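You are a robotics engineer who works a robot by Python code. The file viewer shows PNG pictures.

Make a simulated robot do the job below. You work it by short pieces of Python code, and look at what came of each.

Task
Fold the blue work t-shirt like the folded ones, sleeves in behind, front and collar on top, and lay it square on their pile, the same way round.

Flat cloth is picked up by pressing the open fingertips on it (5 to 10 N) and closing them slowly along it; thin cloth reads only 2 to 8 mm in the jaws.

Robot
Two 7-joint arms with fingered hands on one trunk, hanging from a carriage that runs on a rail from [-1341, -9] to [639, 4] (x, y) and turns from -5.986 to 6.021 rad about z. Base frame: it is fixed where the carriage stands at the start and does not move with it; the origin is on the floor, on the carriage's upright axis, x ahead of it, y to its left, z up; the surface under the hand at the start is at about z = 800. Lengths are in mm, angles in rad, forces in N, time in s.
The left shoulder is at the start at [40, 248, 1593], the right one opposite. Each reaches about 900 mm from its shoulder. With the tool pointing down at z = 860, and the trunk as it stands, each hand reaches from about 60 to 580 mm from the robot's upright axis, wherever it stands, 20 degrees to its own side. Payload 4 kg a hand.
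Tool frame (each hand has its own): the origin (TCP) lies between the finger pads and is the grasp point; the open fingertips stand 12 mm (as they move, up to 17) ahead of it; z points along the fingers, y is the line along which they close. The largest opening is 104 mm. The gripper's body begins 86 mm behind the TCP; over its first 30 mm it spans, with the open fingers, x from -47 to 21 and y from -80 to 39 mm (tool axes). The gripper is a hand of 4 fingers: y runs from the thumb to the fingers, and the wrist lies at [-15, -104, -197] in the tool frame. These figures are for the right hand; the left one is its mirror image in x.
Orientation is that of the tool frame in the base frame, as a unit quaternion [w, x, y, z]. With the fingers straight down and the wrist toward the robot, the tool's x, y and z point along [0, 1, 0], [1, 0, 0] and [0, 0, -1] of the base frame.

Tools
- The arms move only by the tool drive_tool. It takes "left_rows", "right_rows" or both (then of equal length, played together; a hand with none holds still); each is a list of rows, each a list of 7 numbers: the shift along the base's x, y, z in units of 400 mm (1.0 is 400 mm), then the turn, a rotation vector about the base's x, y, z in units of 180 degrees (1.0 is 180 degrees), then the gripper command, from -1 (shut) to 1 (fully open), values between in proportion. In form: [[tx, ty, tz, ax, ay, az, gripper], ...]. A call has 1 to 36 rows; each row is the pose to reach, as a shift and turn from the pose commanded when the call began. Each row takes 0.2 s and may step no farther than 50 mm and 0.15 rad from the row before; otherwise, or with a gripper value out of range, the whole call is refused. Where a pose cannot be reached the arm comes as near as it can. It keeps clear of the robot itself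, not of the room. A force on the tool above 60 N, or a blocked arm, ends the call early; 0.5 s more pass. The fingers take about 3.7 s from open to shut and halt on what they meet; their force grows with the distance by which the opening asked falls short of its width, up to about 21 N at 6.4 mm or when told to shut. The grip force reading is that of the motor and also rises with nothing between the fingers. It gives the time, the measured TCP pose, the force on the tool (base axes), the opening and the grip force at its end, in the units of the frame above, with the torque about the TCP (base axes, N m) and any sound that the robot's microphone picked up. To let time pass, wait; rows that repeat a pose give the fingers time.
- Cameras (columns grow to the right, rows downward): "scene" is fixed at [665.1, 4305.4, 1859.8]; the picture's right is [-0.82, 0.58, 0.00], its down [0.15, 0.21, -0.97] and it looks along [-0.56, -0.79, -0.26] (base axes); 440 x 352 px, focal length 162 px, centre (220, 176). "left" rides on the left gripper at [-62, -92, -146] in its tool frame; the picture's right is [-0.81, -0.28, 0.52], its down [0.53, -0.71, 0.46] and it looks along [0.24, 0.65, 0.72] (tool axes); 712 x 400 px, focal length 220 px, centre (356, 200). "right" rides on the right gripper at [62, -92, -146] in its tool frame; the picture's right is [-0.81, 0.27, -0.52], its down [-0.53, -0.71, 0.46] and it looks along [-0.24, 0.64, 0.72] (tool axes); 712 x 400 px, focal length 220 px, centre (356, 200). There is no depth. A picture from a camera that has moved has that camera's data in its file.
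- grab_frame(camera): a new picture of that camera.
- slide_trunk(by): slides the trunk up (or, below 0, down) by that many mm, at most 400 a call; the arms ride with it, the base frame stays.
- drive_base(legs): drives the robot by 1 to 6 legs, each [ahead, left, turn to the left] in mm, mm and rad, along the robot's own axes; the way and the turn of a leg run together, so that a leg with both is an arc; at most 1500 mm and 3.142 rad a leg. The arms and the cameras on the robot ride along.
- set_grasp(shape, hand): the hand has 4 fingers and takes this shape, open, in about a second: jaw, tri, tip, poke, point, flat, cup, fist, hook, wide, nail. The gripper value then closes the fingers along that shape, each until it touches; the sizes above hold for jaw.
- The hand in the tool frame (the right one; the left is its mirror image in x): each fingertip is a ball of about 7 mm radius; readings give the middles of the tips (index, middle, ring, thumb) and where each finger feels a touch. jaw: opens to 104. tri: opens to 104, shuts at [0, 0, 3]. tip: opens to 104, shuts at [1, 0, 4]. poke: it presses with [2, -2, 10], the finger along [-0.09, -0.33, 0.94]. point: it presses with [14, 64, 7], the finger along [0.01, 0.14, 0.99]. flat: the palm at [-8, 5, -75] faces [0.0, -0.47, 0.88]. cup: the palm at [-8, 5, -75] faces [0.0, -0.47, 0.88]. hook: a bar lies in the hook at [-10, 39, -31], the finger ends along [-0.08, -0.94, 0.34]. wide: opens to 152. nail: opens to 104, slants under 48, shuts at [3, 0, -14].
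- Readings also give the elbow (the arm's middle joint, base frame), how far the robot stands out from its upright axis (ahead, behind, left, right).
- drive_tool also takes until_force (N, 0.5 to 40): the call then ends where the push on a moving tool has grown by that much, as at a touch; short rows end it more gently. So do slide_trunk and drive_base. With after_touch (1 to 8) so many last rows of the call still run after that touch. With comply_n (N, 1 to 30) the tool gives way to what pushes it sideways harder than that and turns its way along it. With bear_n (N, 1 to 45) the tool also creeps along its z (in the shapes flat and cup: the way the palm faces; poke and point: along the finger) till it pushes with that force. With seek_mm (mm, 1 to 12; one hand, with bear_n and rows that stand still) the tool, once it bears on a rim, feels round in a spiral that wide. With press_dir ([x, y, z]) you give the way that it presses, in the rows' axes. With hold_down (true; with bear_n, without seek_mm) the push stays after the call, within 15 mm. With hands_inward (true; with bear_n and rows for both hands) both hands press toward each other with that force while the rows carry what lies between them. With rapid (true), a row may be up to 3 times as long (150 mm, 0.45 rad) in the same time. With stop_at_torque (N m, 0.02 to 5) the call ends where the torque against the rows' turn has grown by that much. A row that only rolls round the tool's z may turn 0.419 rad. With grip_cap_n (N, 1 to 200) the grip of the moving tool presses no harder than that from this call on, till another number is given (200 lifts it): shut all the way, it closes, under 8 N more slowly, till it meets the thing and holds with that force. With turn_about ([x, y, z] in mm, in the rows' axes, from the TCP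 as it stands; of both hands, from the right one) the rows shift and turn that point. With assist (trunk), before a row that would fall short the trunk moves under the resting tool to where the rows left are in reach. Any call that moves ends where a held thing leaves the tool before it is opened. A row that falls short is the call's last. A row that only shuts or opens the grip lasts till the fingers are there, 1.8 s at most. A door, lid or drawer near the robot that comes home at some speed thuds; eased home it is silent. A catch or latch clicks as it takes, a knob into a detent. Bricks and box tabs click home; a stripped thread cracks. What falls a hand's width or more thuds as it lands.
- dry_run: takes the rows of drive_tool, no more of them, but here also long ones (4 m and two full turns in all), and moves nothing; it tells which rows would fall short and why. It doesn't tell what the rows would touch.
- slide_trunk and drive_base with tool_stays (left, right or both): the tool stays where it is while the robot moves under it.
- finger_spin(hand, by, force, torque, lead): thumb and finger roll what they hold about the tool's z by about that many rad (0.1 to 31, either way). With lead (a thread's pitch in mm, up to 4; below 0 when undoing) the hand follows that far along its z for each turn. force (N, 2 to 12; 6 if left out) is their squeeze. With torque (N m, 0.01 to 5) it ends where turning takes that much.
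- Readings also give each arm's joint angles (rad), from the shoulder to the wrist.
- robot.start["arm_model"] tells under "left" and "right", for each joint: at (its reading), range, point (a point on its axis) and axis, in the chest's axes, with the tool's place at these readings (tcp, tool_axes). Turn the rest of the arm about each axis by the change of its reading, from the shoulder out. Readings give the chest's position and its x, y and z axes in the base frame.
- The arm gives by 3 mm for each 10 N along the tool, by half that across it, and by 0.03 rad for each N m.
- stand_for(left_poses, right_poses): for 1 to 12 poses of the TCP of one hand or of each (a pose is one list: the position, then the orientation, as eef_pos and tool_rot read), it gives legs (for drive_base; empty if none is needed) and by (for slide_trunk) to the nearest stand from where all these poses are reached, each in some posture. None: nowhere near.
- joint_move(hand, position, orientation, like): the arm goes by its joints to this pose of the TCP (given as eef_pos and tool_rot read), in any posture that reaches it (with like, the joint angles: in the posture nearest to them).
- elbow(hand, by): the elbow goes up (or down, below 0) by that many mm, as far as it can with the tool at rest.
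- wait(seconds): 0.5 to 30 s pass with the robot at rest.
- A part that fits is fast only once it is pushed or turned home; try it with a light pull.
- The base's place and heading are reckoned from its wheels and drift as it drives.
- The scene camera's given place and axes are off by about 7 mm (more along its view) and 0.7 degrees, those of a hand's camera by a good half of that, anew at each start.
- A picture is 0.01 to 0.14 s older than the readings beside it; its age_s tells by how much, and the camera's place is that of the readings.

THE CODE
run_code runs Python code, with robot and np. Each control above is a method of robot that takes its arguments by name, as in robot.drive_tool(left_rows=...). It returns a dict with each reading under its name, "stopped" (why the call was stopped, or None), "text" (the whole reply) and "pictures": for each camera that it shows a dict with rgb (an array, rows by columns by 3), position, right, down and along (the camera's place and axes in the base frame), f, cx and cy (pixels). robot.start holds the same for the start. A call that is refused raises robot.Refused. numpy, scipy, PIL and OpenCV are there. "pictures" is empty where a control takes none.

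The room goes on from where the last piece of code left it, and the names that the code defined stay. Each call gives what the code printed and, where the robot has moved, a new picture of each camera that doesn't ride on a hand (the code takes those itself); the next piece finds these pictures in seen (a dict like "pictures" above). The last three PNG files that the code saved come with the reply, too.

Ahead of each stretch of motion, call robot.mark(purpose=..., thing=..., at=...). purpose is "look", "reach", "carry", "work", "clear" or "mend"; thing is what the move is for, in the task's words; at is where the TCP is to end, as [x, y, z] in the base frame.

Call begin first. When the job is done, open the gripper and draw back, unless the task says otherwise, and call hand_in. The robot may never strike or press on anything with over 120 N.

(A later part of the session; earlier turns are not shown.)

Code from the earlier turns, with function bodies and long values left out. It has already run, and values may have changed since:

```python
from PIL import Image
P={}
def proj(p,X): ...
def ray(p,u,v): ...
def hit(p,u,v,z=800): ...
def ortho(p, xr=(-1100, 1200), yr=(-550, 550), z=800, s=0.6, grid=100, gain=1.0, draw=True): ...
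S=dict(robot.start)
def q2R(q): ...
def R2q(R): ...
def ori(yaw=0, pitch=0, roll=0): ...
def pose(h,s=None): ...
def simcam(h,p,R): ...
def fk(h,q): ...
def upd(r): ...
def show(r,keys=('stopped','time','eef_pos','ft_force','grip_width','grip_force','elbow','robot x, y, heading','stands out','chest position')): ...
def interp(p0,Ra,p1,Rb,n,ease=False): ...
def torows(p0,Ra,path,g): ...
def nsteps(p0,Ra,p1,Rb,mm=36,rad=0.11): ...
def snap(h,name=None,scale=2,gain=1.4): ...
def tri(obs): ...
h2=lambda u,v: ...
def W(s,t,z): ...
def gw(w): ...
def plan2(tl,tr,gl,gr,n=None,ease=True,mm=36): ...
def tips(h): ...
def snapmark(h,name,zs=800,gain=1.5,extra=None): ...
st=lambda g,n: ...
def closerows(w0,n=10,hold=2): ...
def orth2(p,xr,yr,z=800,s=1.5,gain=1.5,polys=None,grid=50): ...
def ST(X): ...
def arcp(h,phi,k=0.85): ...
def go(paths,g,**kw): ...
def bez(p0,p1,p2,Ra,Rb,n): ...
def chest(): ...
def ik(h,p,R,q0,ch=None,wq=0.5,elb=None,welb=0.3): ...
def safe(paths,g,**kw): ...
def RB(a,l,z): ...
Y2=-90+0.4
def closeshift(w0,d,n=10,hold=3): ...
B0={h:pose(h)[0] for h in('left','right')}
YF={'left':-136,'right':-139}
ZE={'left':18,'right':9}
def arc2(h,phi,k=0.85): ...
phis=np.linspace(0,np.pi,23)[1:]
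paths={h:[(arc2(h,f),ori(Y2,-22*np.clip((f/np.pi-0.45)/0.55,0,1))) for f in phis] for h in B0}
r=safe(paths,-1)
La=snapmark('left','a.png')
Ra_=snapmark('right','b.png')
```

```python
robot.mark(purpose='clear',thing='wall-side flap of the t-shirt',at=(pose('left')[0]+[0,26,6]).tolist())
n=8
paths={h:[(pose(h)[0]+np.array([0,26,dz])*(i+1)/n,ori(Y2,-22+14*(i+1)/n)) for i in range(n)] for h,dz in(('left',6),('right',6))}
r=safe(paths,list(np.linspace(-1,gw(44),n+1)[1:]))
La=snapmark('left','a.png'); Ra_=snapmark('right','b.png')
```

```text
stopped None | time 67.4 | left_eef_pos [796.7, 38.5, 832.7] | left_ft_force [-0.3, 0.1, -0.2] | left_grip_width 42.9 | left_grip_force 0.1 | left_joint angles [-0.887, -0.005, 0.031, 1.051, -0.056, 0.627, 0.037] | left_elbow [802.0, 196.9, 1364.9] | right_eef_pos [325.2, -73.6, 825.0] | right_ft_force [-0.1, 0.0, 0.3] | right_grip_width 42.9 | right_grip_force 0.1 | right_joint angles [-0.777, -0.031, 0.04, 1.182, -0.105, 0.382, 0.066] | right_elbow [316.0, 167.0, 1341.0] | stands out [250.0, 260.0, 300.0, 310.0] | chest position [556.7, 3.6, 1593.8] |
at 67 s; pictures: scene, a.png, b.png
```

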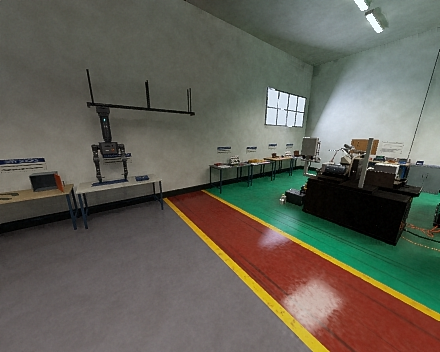

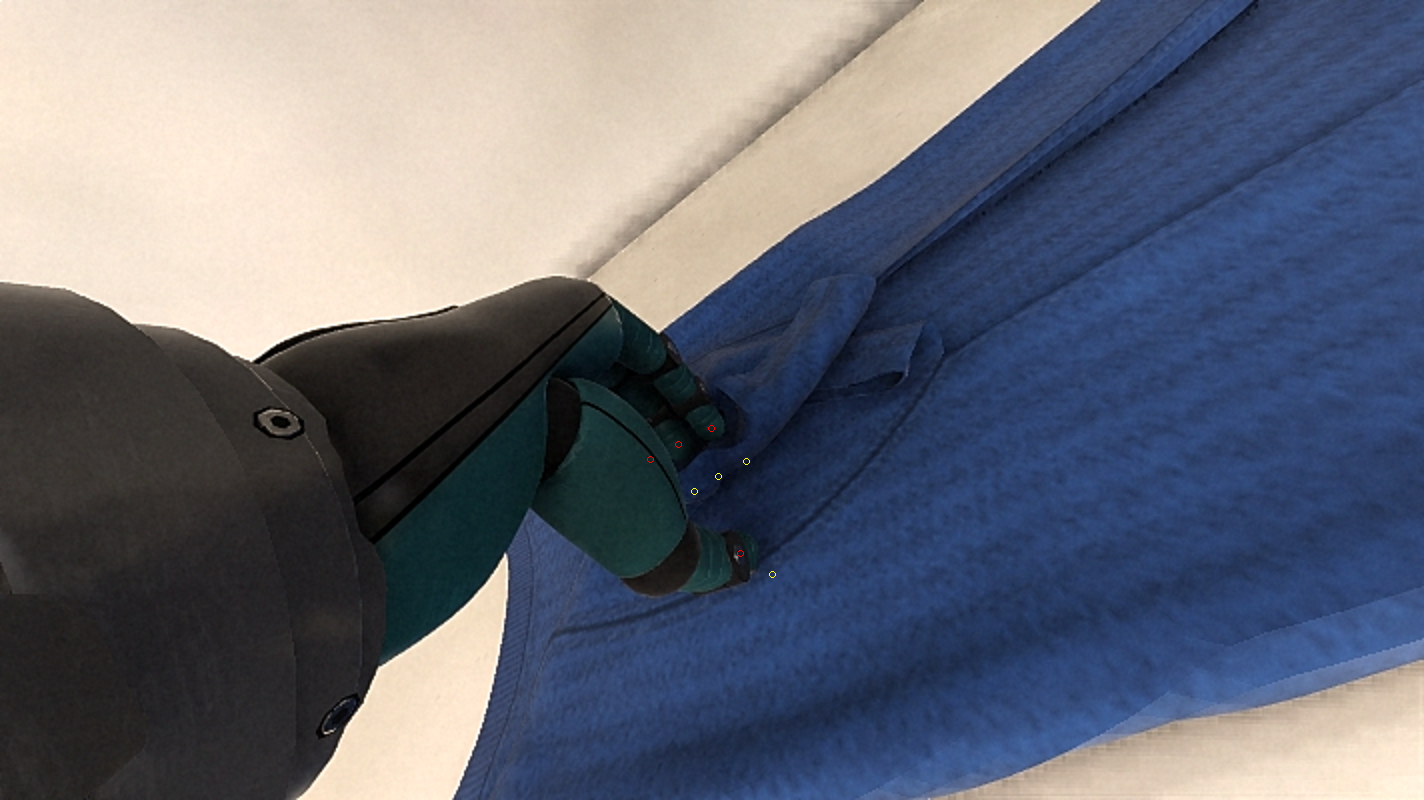

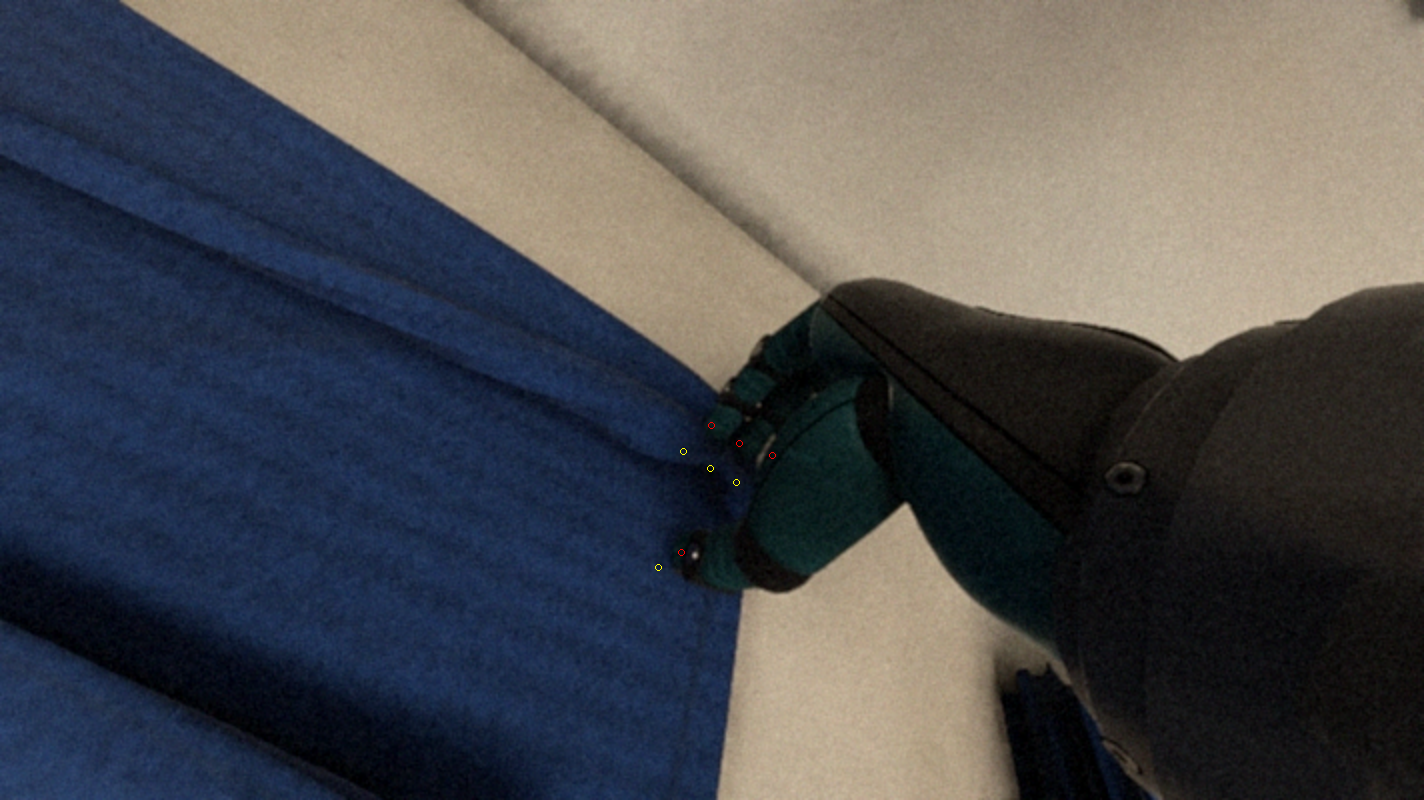

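```python
paths={}
for h,zb,kx,L in(('left',829,-0.35,1.0),('right',820,0.0,0.85)):
    p=pose(h)[0]
    paths[h]=[([p[0]+kx*dy,p[1]+dy*L,z],ori(Y2,pt)) for dy,z,pt in[(6,zb+3,-4),(14,zb+1,0),(26,zb,4),(40,zb,6),(54,zb,6),(64,zb+3,6),(72,zb+13,6),(74,zb+32,6)]]
r=safe(paths,gw(44))
La=snapmark('left','a.png'); Ra_=snapmark('right','b.png')
Image.fromarray(np.vstack([np.array(orth2(La,(200,1050),(-200,200))),np.array(orth2(Ra_,(200,1050),(-200,200)))])).save('c.png')
```

```text
stopped None | time 69.5 | left_eef_pos [770.9, 111.5, 860.7] | left_ft_force [-0.1, -0.6, 0.6] | left_grip_width 42.9 | left_grip_force 0.0 | left_joint angles [-1.094, -0.023, -0.023, 1.309, 0.068, 0.325, -0.094] | left_elbow [795.1, 240.0, 1418.1] | right_eef_pos [324.9, -11.5, 851.3] | right_ft_force [-0.2, 0.3, -0.2] | right_grip_width 44.2 | right_grip_force 0.1 | right_joint angles [-0.962, -0.009, 0.005, 1.45, -0.098, 0.051, 0.093] | right_elbow [309.0, 210.2, 1383.1] | stands out [250.0, 300.0, 310.0, 300.0] | chest position [556.7, 3.4, 1594.2] |
at 70 s; pictures: scene, a.png, b.png, c.png
```

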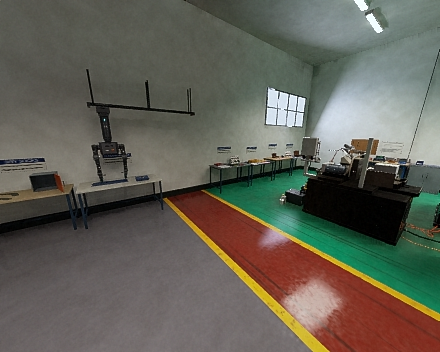

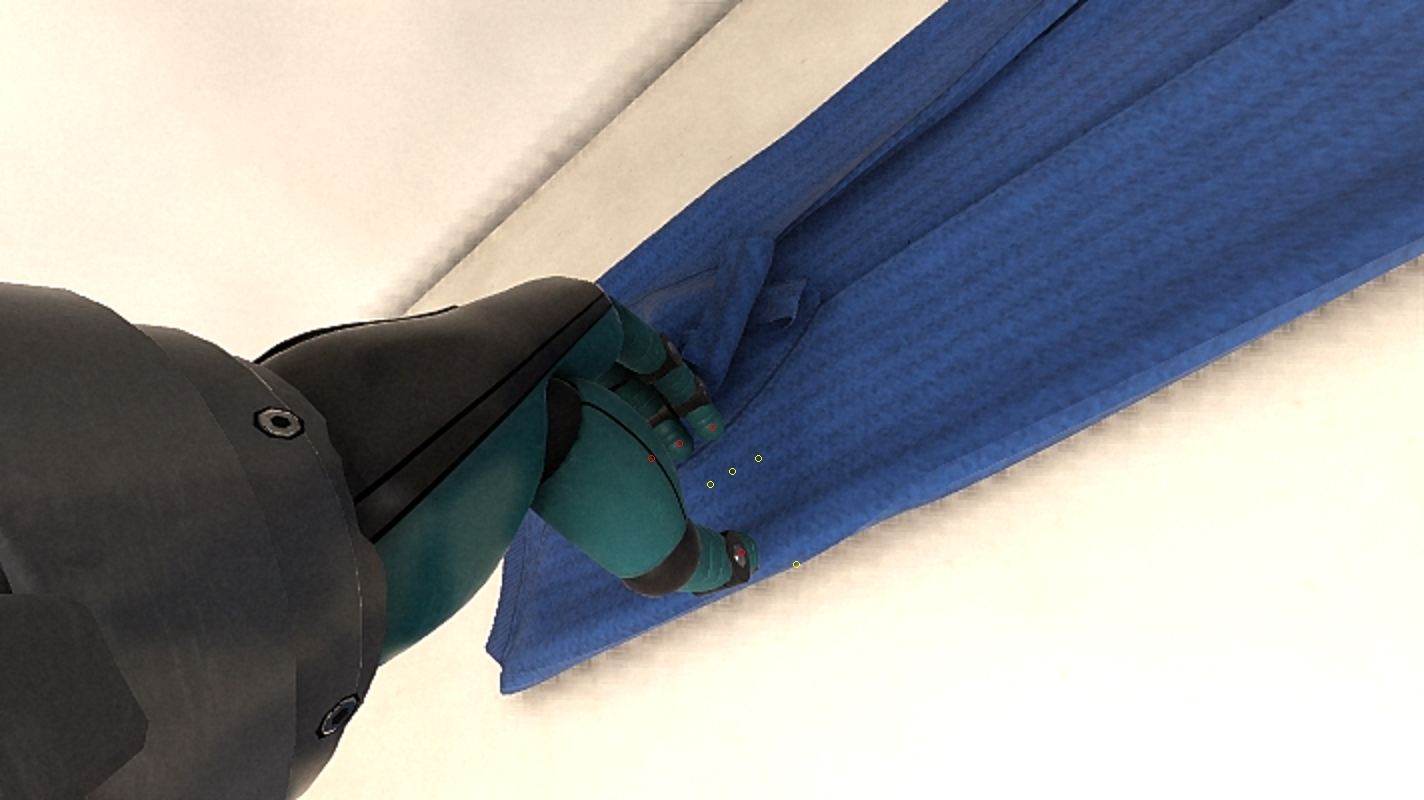

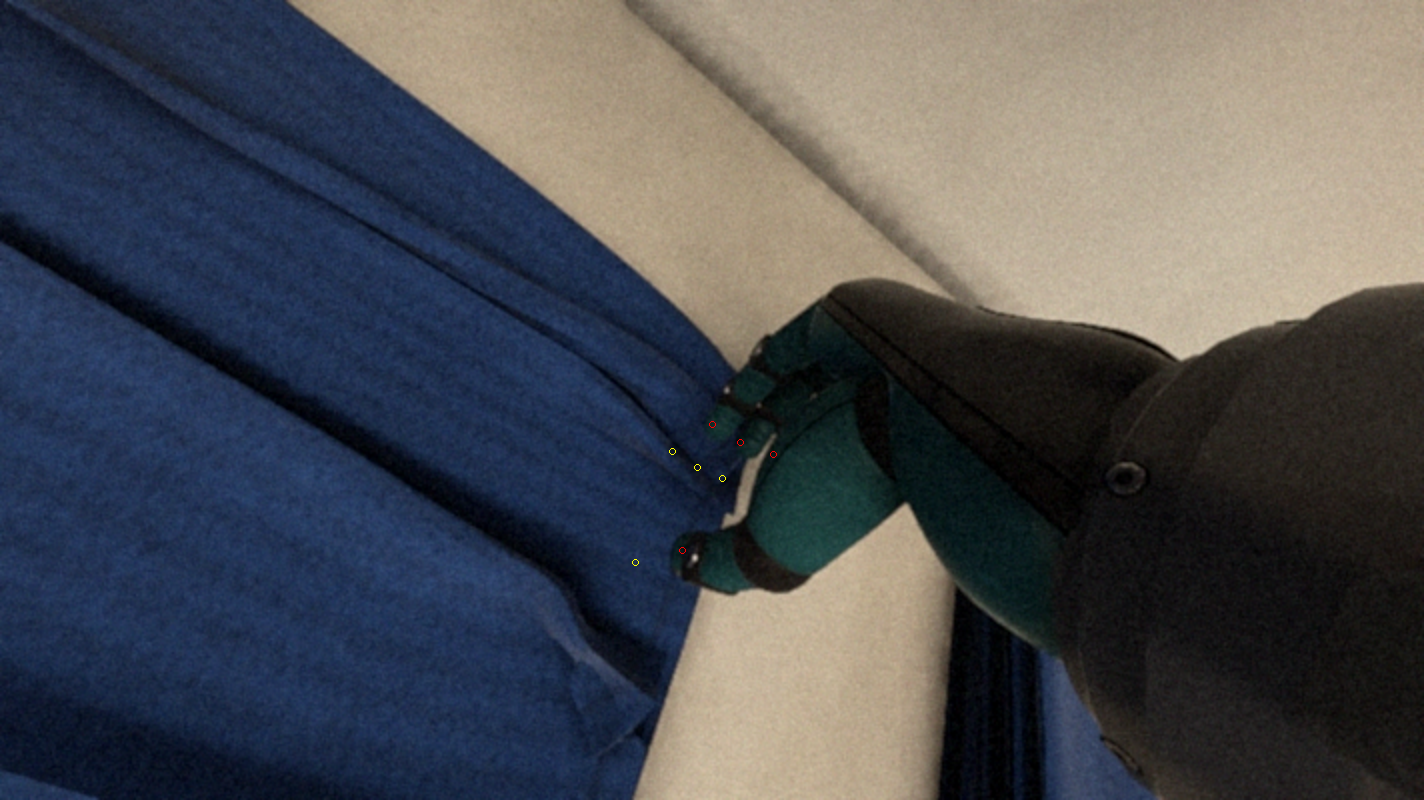

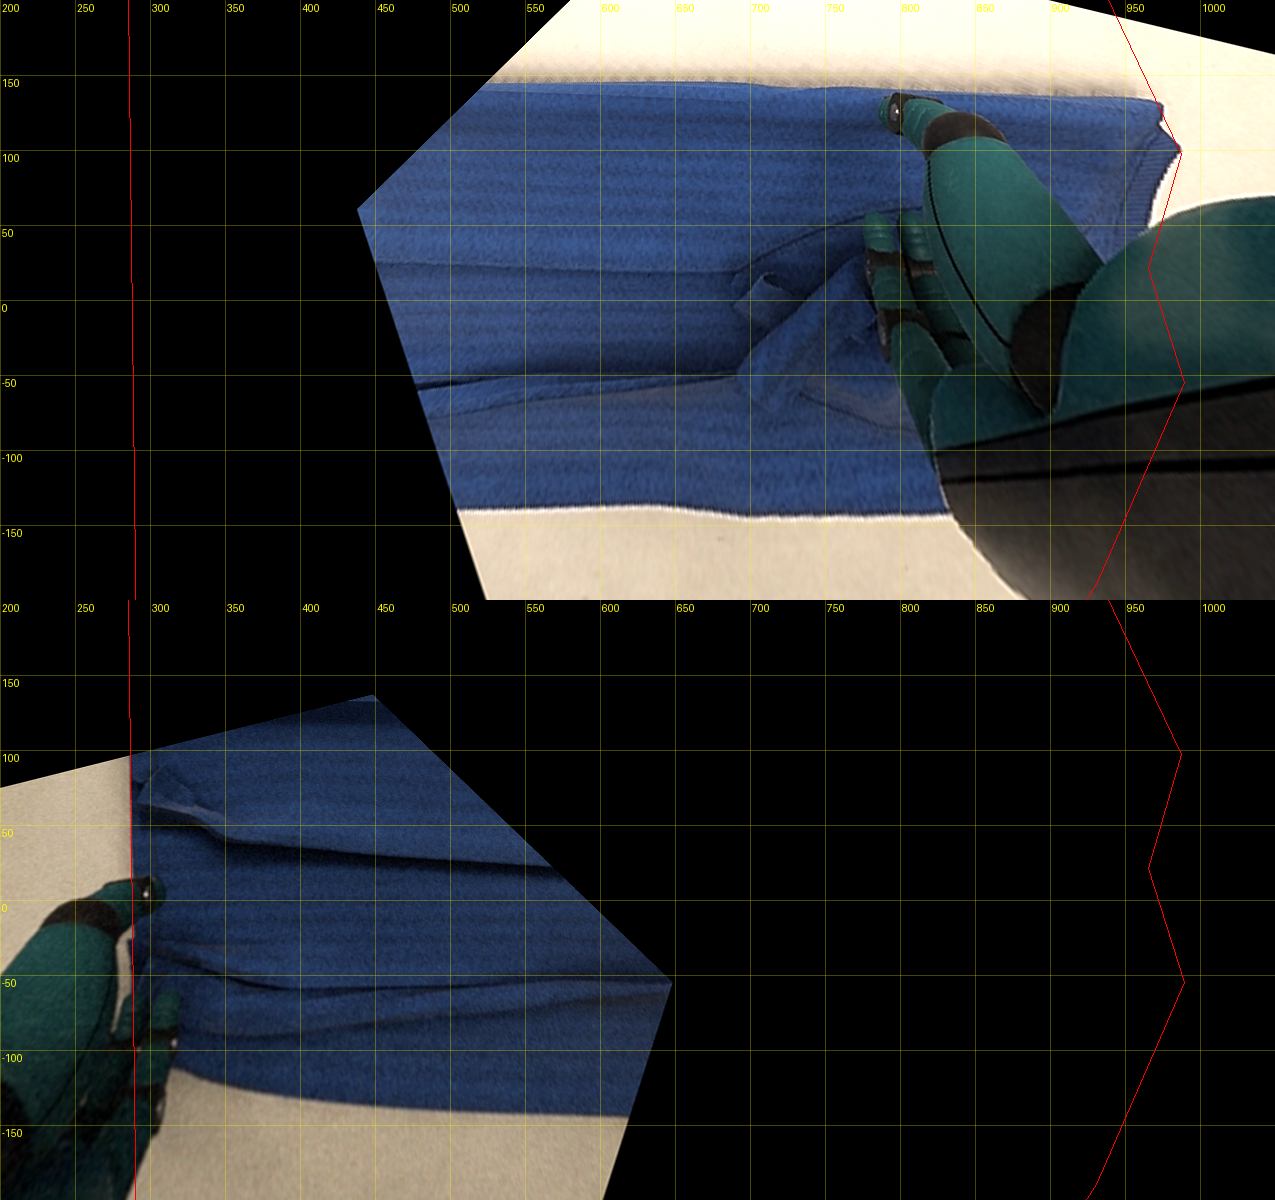

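```python
c2=simcam('right',np.array([325,-99.4,818.9]),ori(Y2,-22))
for a,b in(((1190,213),(1248,89)),((1157,228),(1232,113))):
    d1=ray(P['right'],*h2(*a)); d2=ray(c2,*h2(*b))
    for y in(-370,-380,-390,-400,-420,-450):
        print(y,(P['right']['position']+d1*(y-P['right']['position'][1])/d1[1]).round(),(c2['position']+d2*(y-c2['position'][1])/d2[1]).round())
paths={}
for h,l in(('left',125),('right',-125)):
    p,R=pose(h); T=RB(215,l,930)
    paths[h]=bez(p,np.array([p[0],p[1]-150,905]),T,R,ori(Y2,8),12)
print(go(paths,gw(44),dry=True)['text'])
```

```text
-370 [ 666. -370. 1172.] [ 116. -370. 1164.]
-380 [ 680. -380. 1172.] [ 110. -380. 1170.]
-390 [ 693. -390. 1173.] [ 103. -390. 1176.]
-400 [ 707. -400. 1173.] [  96. -400. 1182.]
-420 [ 735. -420. 1173.] [  83. -420. 1194.]
-450 [ 777. -450. 1174.] [  64. -450. 1211.]
-370 [ 669. -370. 1162.] [ 110. -370. 1150.]
-380 [ 683. -380. 1162.] [ 103. -380. 1156.]
-390 [ 697. -390. 1161.] [  97. -390. 1162.]
-400 [ 711. -400. 1161.] [  90. -400. 1167.]
-420 [ 739. -420. 1160.] [  77. -420. 1178.]
-450 [ 781. -450. 1159.] [  57. -450. 1195.]
every row is in reach
left fingertips at the last pose, as now bent (base frame): [[678.0, -238.0, 922.0], [695.0, -238.0, 922.0], [711.0, -239.0, 926.0], [683.0, -180.0, 931.0]]
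right fingertips at the last pose, as now bent (base frame): [[440.0, -240.0, 922.0], [423.0, -240.0, 922.0], [407.0, -242.0, 926.0], [433.0, -182.0, 932.0]]
at 70 s; pictures: scene
```

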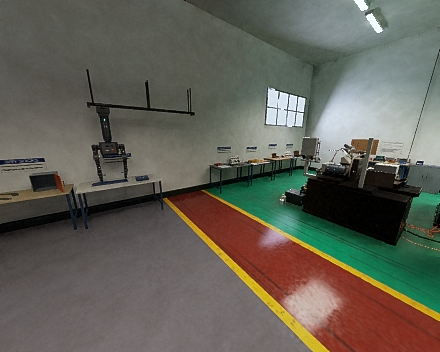

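```python
ext={h:paths[h]+interp(paths[h][-1][0],paths[h][-1][1],RB(300,l,1000),ori(Y2,20),6) for h,l in(('left',260),('right',-260))}
t=go(ext,gw(44),dry=True)['text']; print(t)
if t.startswith('every row'):
    robot.mark(purpose='reach',thing='hem corners of the t-shirt',at=[325,100,815])
    r=safe(paths,gw(44))
    c,Rc=chest()
    for h in('left','right'): print(h,Rc.inv().apply(np.array(S[h+'_elbow'])-c))
```

```text
every row is in reach
left fingertips at the last pose, as now bent (base frame): [[813.0, -320.0, 987.0], [830.0, -319.0, 986.0], [847.0, -322.0, 990.0], [819.0, -265.0, 1008.0]]
right fingertips at the last pose, as now bent (base frame): [[305.0, -324.0, 987.0], [288.0, -324.0, 987.0], [272.0, -326.0, 990.0], [299.0, -269.0, 1008.0]]
stopped None | time 72.7 | left_eef_pos [684.0, -209.6, 930.5] | left_ft_force [0.5, 0.3, 0.7] | left_grip_width 42.9 | left_grip_force 0.2 | left_joint angles [-0.698, -0.021, -0.269, 1.77, -0.442, -0.632, 0.45] | left_elbow [788.9, 151.2, 1327.0] | right_eef_pos [434.0, -211.3, 930.6] | right_ft_force [-0.4, 0.4, 0.0] | right_grip_width 44.2 | right_grip_force 0.0 | right_joint angles [-0.675, 0.047, -0.33, 1.768, -0.483, -0.668, 0.565] | right_elbow [301.9, 142.0, 1323.0] | stands out [280.0, 220.0, 310.0, 320.0] | chest position [556.7, 3.7, 1594.2] | 
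left [-145.58  233.35 -267.25]
right [-140.28 -253.71 -271.2 ]
at 73 s; pictures: scene
```

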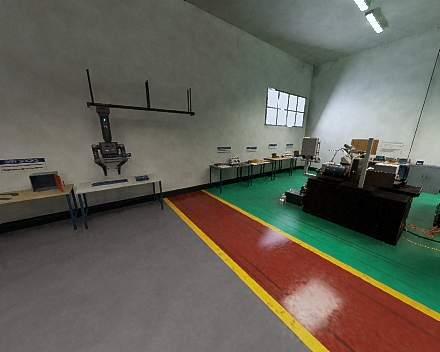

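```python
def heading():
    a=np.array(S['chest axes'])[0]; return np.arctan2(a[1],a[0])
r=upd(robot.drive_base(legs=[[0,0,0.0066-heading()]])); show(r)
Lc=snap('left'); Rc_=snap('right')
r=upd(robot.drive_base(legs=[[-440,0,0]])); show(r)
La=snap('left','a.png',gain=1.6); Ra_=snap('right')
kw=dict(z=808,s=1.6,gain=1.8,polys=[[(0,0),(0,0)]])
top=np.hstack([np.array(orth2(La,(250,650),(-170,190),**kw)),np.array(orth2(Lc,(650,1050),(-170,190),**kw))])
bot=np.hstack([np.array(orth2(Ra_,(250,650),(-170,190),**kw)),np.array(orth2(Rc_,(650,1050),(-170,190),**kw))])
Image.fromarray(np.vstack([top,bot])).save('c.png')
Image.fromarray(np.clip(Lc['rgb']*1.6,0,255).astype('u1')).resize((1424,800),Image.BICUBIC).save('b.png')
```

```text
stopped None | time 76.8 | left_eef_pos [769.3, 132.2, 930.4] | left_ft_force [0.0, 0.3, 0.7] | left_grip_width 42.9 | left_grip_force 0.1 | left_elbow [407.2, 235.1, 1327.0] | right_eef_pos [772.8, -118.2, 930.4] | right_ft_force [-0.2, 0.0, 0.1] | right_grip_width 44.2 | right_grip_force 0.1 | right_elbow [420.0, -251.9, 1323.1] | robot x, y, heading [556.3, 0.8, 0.017] | stands out [280.0, 220.0, 310.0, 320.0] | chest position [556.7, 3.5, 1594.3] | 
stopped None | time 79.7 | left_eef_pos [329.0, 128.9, 930.5] | left_ft_force [-0.3, 0.1, 0.5] | left_grip_width 42.9 | left_grip_force 0.0 | left_elbow [-33.1, 231.0, 1327.0] | right_eef_pos [332.3, -121.4, 930.6] | right_ft_force [0.0, -0.2, 0.1] | right_grip_width 44.2 | right_grip_force 0.1 | right_elbow [-20.1, -254.9, 1322.9] | robot x, y, heading [115.4, -1.7, 0.013] | stands out [280.0, 220.0, 310.0, 320.0] | chest position [116.3, 0.4, 1594.3] |
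at 80 s; pictures: scene, a.png, c.png, b.png
```

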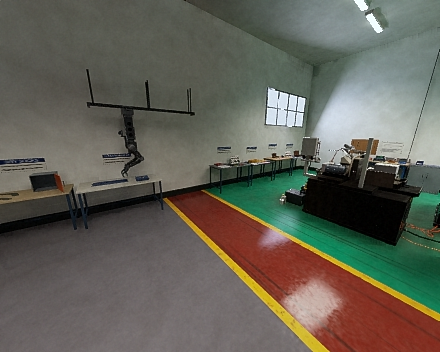

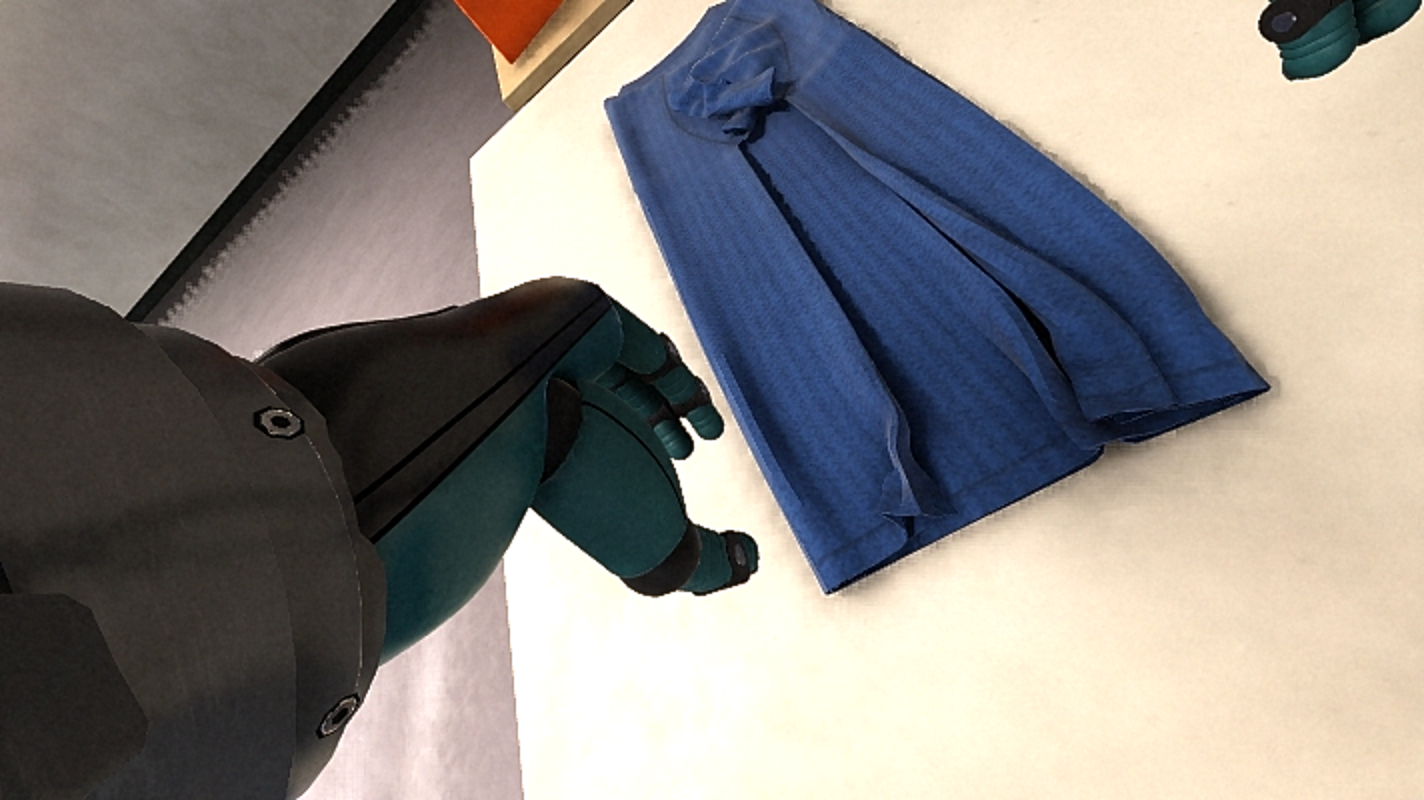

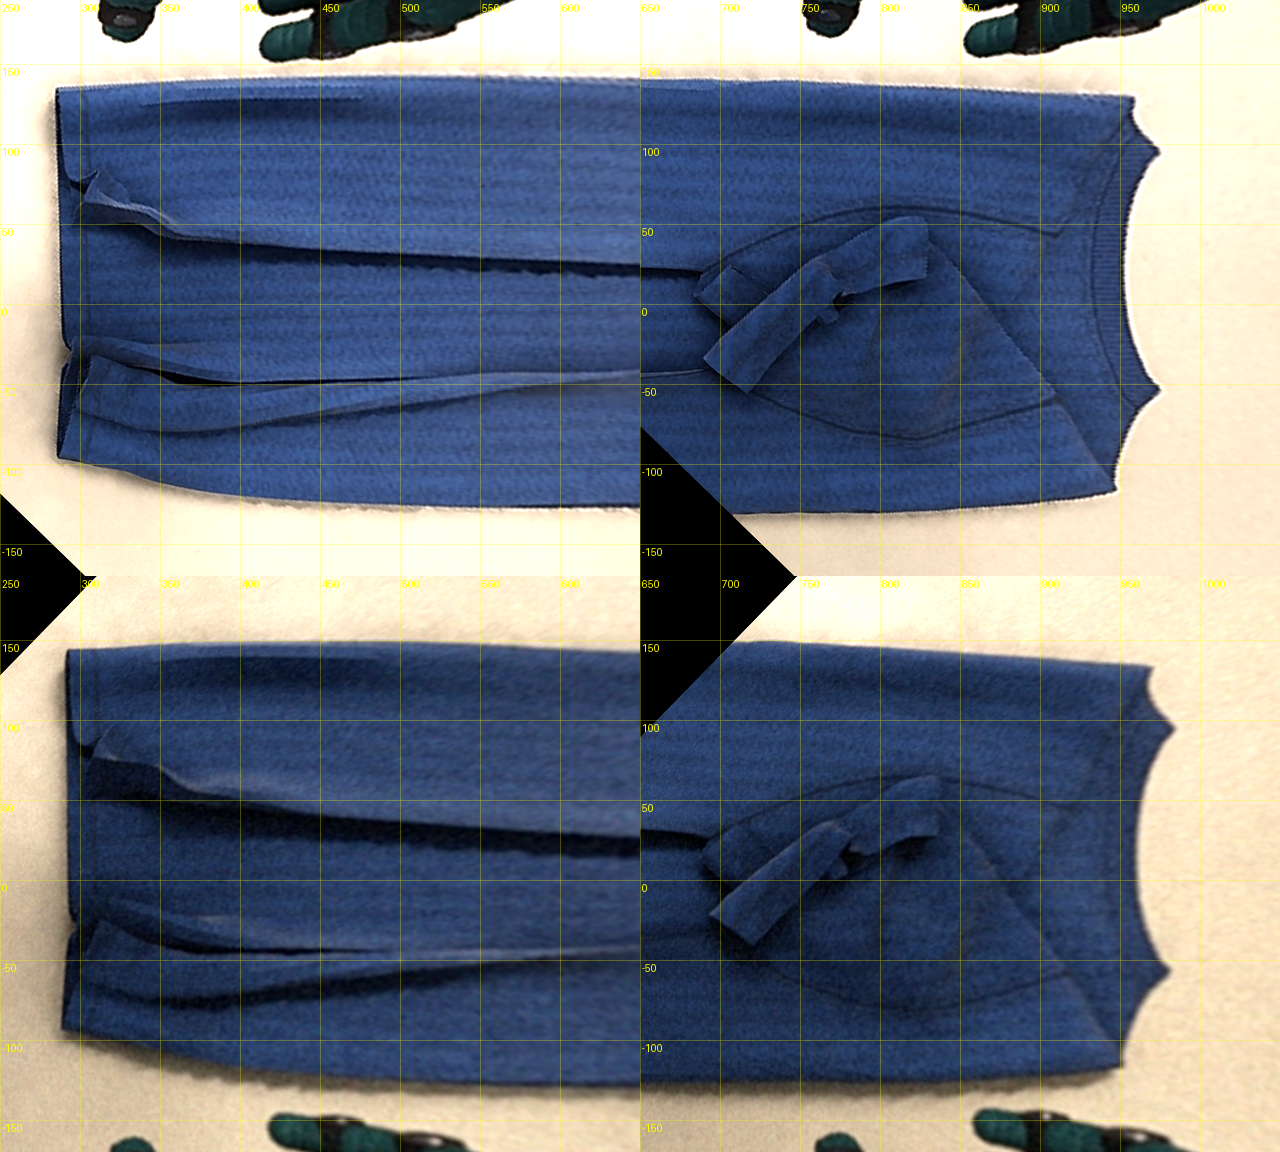

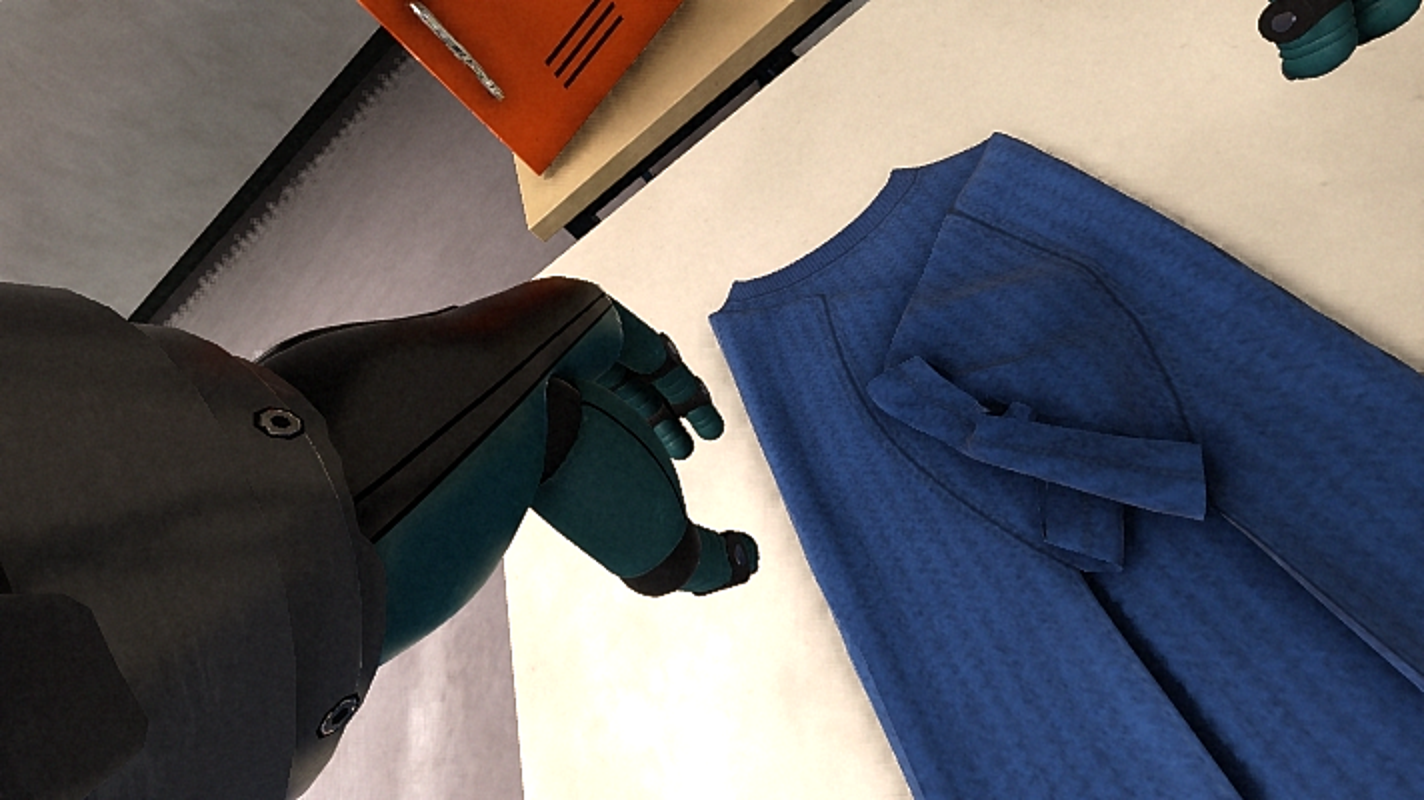

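```python
paths={}
HY={'left':-10,'right':10}
for h,T in(('left',[323,103,838]),('right',[324,-63,838])):
    p,R=pose(h); paths[h]=interp(p,R,np.array(T,float),ori(HY[h]),6,True)
r=safe(paths,gw(52))
if r:
    La=snapmark('left','a.png',zs=805); Ra_=snapmark('right','b.png',zs=805)
    print(tips('left').round(),tips('right').round())
```

```text
stopped None | time 81.9 | left_eef_pos [322.2, 102.7, 838.4] | left_ft_force [-0.1, 0.2, 0.3] | left_grip_width 49.9 | left_grip_force 0.1 | left_joint angles [-0.536, -0.002, -0.321, 1.309, -0.92, -0.234, 0.881] | left_elbow [12.2, 237.0, 1299.9] | right_eef_pos [324.1, -63.5, 838.0] | right_ft_force [-0.1, -0.1, 0.1] | right_grip_width 50.9 | right_grip_force 0.0 | right_joint angles [-0.442, 0.094, -0.576, 1.26, -1.093, -0.419, 1.281] | right_elbow [43.7, -263.0, 1290.1] | stands out [280.0, 180.0, 310.0, 340.0] | chest position [116.0, 0.3, 1594.3] | 
[[354.  91. 835.]
 [356. 108. 835.]
 [360. 123. 838.]
 [290. 108. 834.]] [[355. -52. 834.]
 [358. -68. 834.]
 [362. -83. 837.]
 [290. -69. 835.]]
at 82 s; pictures: scene, a.png, b.png
```

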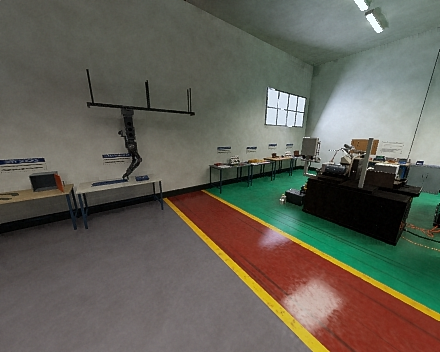

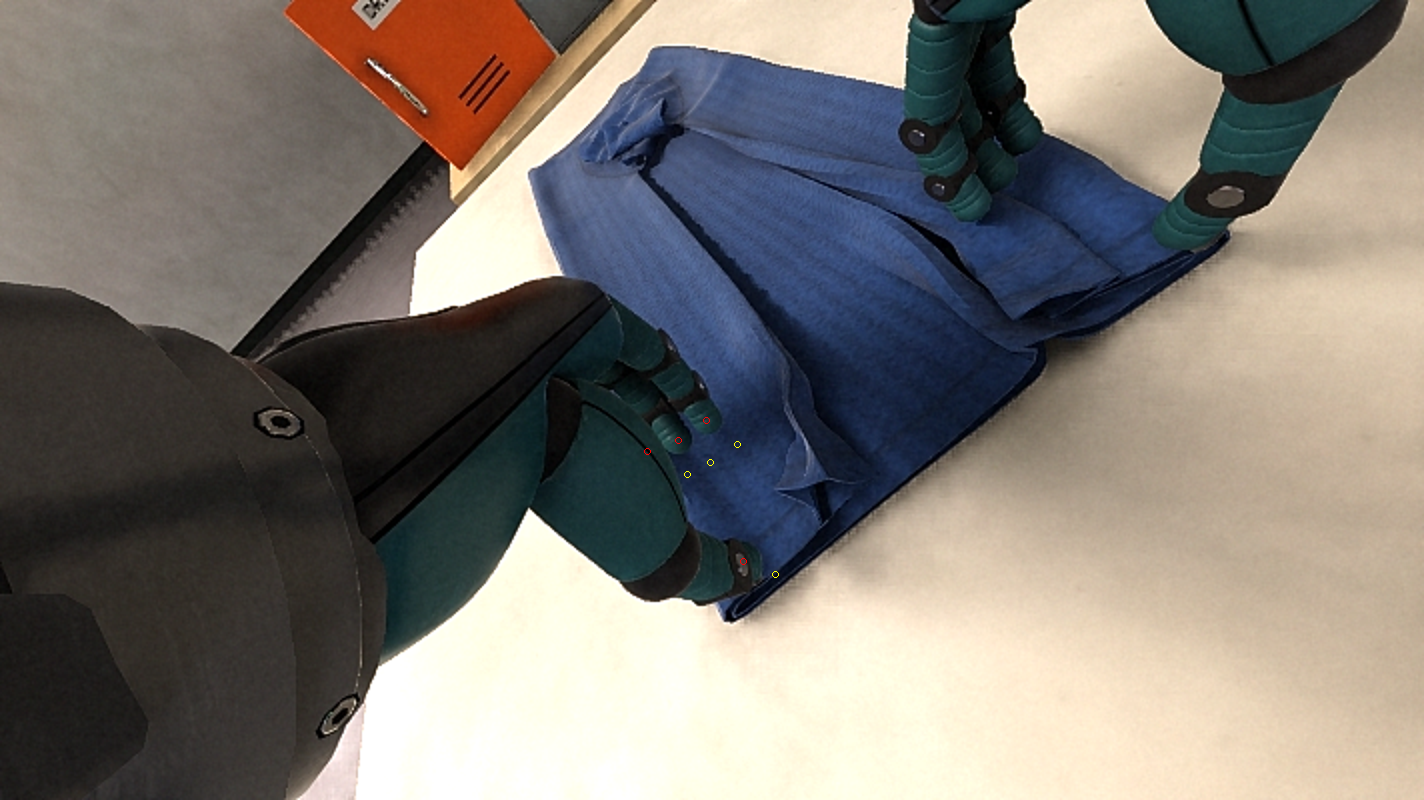

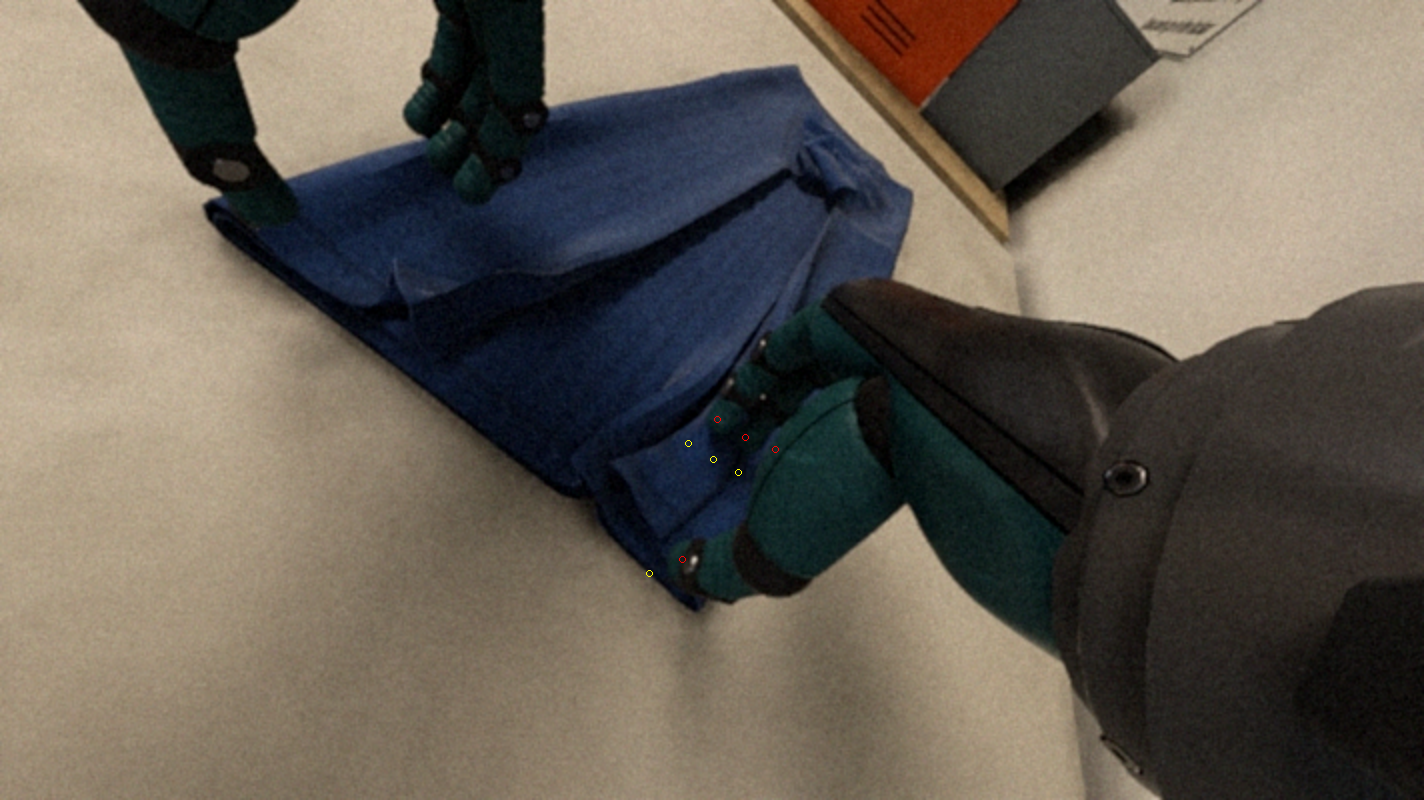

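```python
paths={}
for h,T in(('left',[324,104,821]),('right',[329,-66,823])):
    p,R=pose(h); paths[h]=interp(p,R,np.array(T,float),ori(HY[h]),2)
r=go(paths,gw(52))
r=upd(robot.drive_tool(left_rows=st(gw(52),6),right_rows=st(gw(52),6),bear_n=8)); show(r)
dl=ori(HY['left']).apply([0,20,0]); dr_=ori(HY['right']).apply([0,20,0])
r=upd(robot.drive_tool(left_rows=closeshift(52,dl,n=13),right_rows=closeshift(52,dr_,n=13),bear_n=8)); print(r['text'])
La=snap('left','a.png',gain=1.8); Ra_=snap('right','b.png',gain=2)
```

```text
stopped None | time 84.7 | left_eef_pos [324.6, 103.3, 813.6] | left_ft_force [-0.3, 1.1, 9.2] | left_grip_width 51.8 | left_grip_force 0.0 | left_elbow [28.9, 215.0, 1294.0] | right_eef_pos [330.1, -65.1, 816.2] | right_ft_force [-1.2, -1.8, 8.8] | right_grip_width 51.8 | right_grip_force 0.1 | right_elbow [68.2, -261.0, 1281.8] | robot x, y, heading [114.9, -1.8, 0.013] | stands out [280.0, 160.0, 310.0, 340.0] | chest position [116.0, 0.3, 1594.5] | 
time: 88.4
left_eef_pos: [344.6, 100.0, 812.0]
left_tool_rot: [0.002, 0.767, 0.641, 0.001]
left_ft_force: [-1.6, 0.7, 7.6]
left_mean force: [-1.69, 0.44, 7.82]
left_torque: [0.01, -0.08, 0.01]
left_grip_width: 14.4
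left_grip_force: 20.4
left_shape: jaw
left_fingertips: [[-7.0, 12.5, 2.6], [11.5, 13.3, 3.2], [28.1, 9.3, 0.7], [-2.2, -5.6, -0.5]]
left_joint angles: [-0.431, -0.077, -0.236, 1.131, -1.073, -0.145, 0.962]
left_elbow: [44.9, 214.9, 1287.8]
right_eef_pos: [348.7, -60.5, 816.0]
right_tool_rot: [0.0, 0.641, 0.767, 0.002]
right_ft_force: [-1.8, -0.1, 8.1]
right_mean force: [-1.9, -0.1, 8.49]
right_torque: [0.03, -0.07, 0.01]
right_grip_width: 9.3
right_grip_force: 20.8
right_shape: jaw
right_fingertips: [[5.0, 11.3, 3.2], [-10.9, 10.6, 3.1], [-28.0, 9.9, 1.0], [0.5, -7.6, 2.0]]
right_joint angles: [-0.321, 0.079, -0.62, 1.107, -1.145, -0.401, 1.407]
right_elbow: [80.9, -256.0, 1277.9]
left joints allow a turn about the tool's z of: [2.967, 0.0]
right joints allow a turn about the tool's z of: [0.698, -2.793]
trunk travel left (down, up): [-716.0, 47.0]
robot x, y, heading: [114.9, -1.8, 0.013]
stands out: [290.0, 140.0, 310.0, 340.0]
chest position: [115.9, 0.4, 1594.4]
chest axes: [[0.9999, 0.0147, -0.0001], [-0.0147, 0.9999, 0.0001], [0.0001, -0.0001, 1.0]]
at 89 s; pictures: scene, a.png, b.png
```

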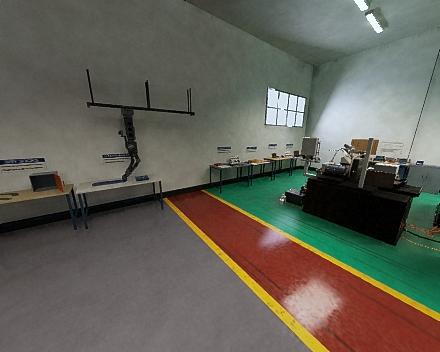

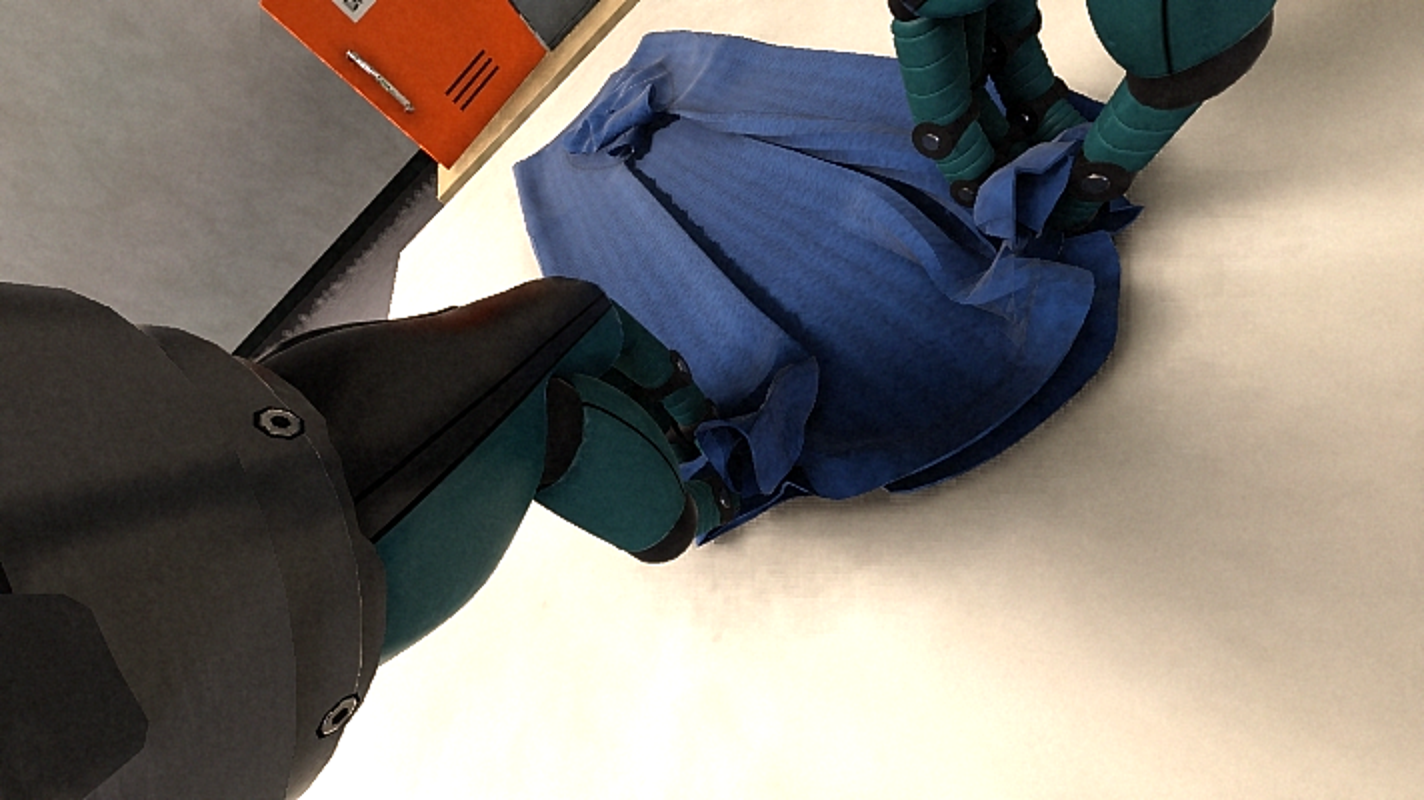

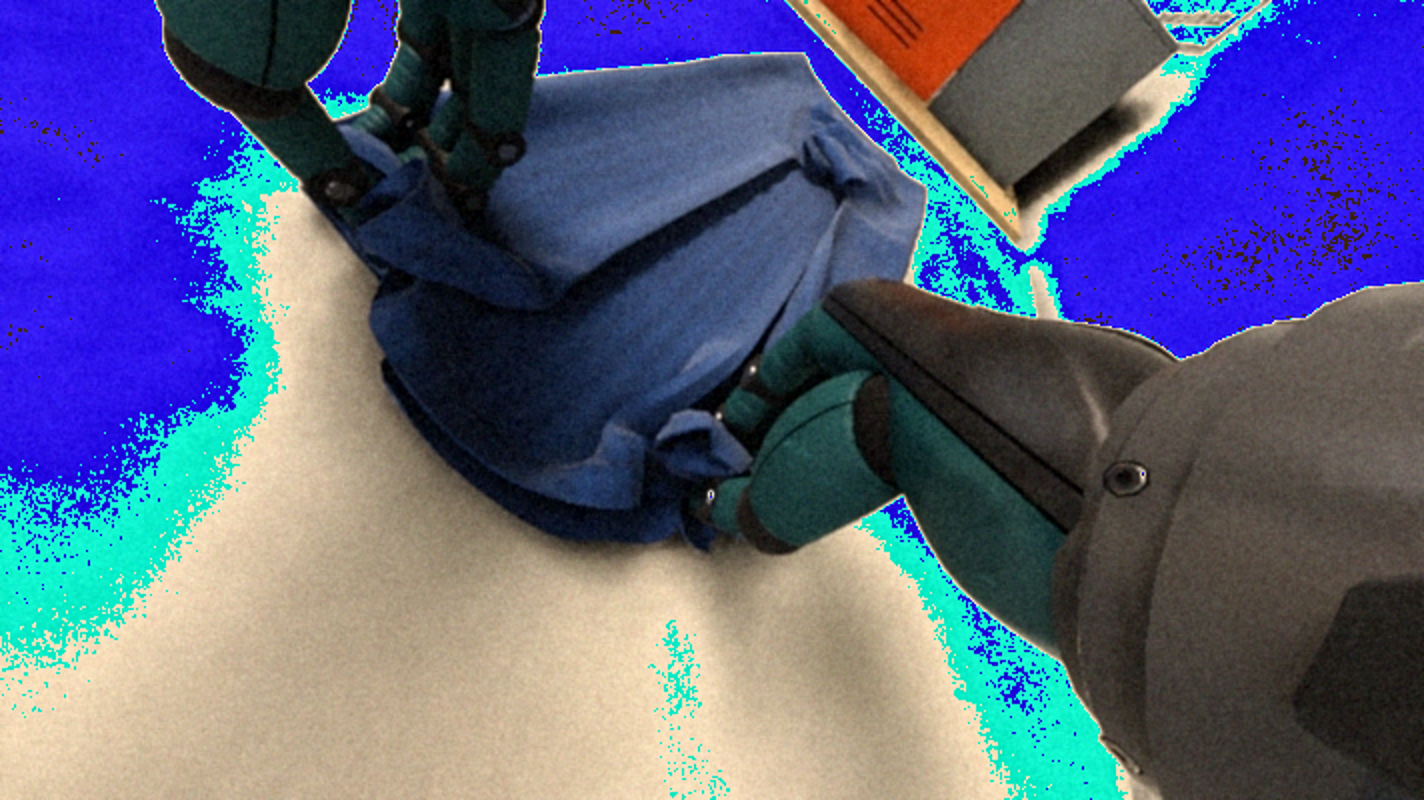

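```python
def snap(h,name=None,scale=2,gain=1.4):
    p=robot.grab_frame(camera=h)['pictures'][h]
    if name:
        im=255*np.clip(p['rgb']/255.*gain,0,1)**0.85
        Image.fromarray(im.astype('u1')).resize((712*scale,400*scale),Image.BICUBIC).save(name)
    return p
robot.mark(purpose='work',thing='fold the lower half of the t-shirt up over its back',at=[877,108,840])
paths={}
for h,T in(('left',[368,105,900]),('right',[372,-68,900])):
    p,R=pose(h); paths[h]=bez(p,p+[3,0,45],T,R,ori(HY[h]*0.7,4),6)
r=safe(paths,-1)
La=snap('left','a.png',gain=1.5); Ra_=snap('right','b.png',gain=1.7)
```

```text
stopped None | time 91.8 | left_eef_pos [367.6, 105.8, 897.7] | left_ft_force [0.1, 0.2, 0.4] | left_grip_width 7.0 | left_grip_force 20.8 | left_joint angles [-0.443, 0.222, -0.557, 1.571, -0.524, -0.611, 0.798] | left_elbow [38.0, 303.1, 1292.9] | right_eef_pos [371.5, -69.3, 897.1] | right_ft_force [-0.1, 0.1, -0.1] | right_grip_width 8.6 | right_grip_force 21.2 | right_joint angles [-0.367, 0.227, -0.684, 1.529, -0.604, -0.703, 0.983] | right_elbow [67.0, -303.2, 1286.0] | stands out [310.0, 160.0, 380.0, 380.0] | chest position [115.9, 0.4, 1594.0] |
at 92 s; pictures: scene, a.png, b.png
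```

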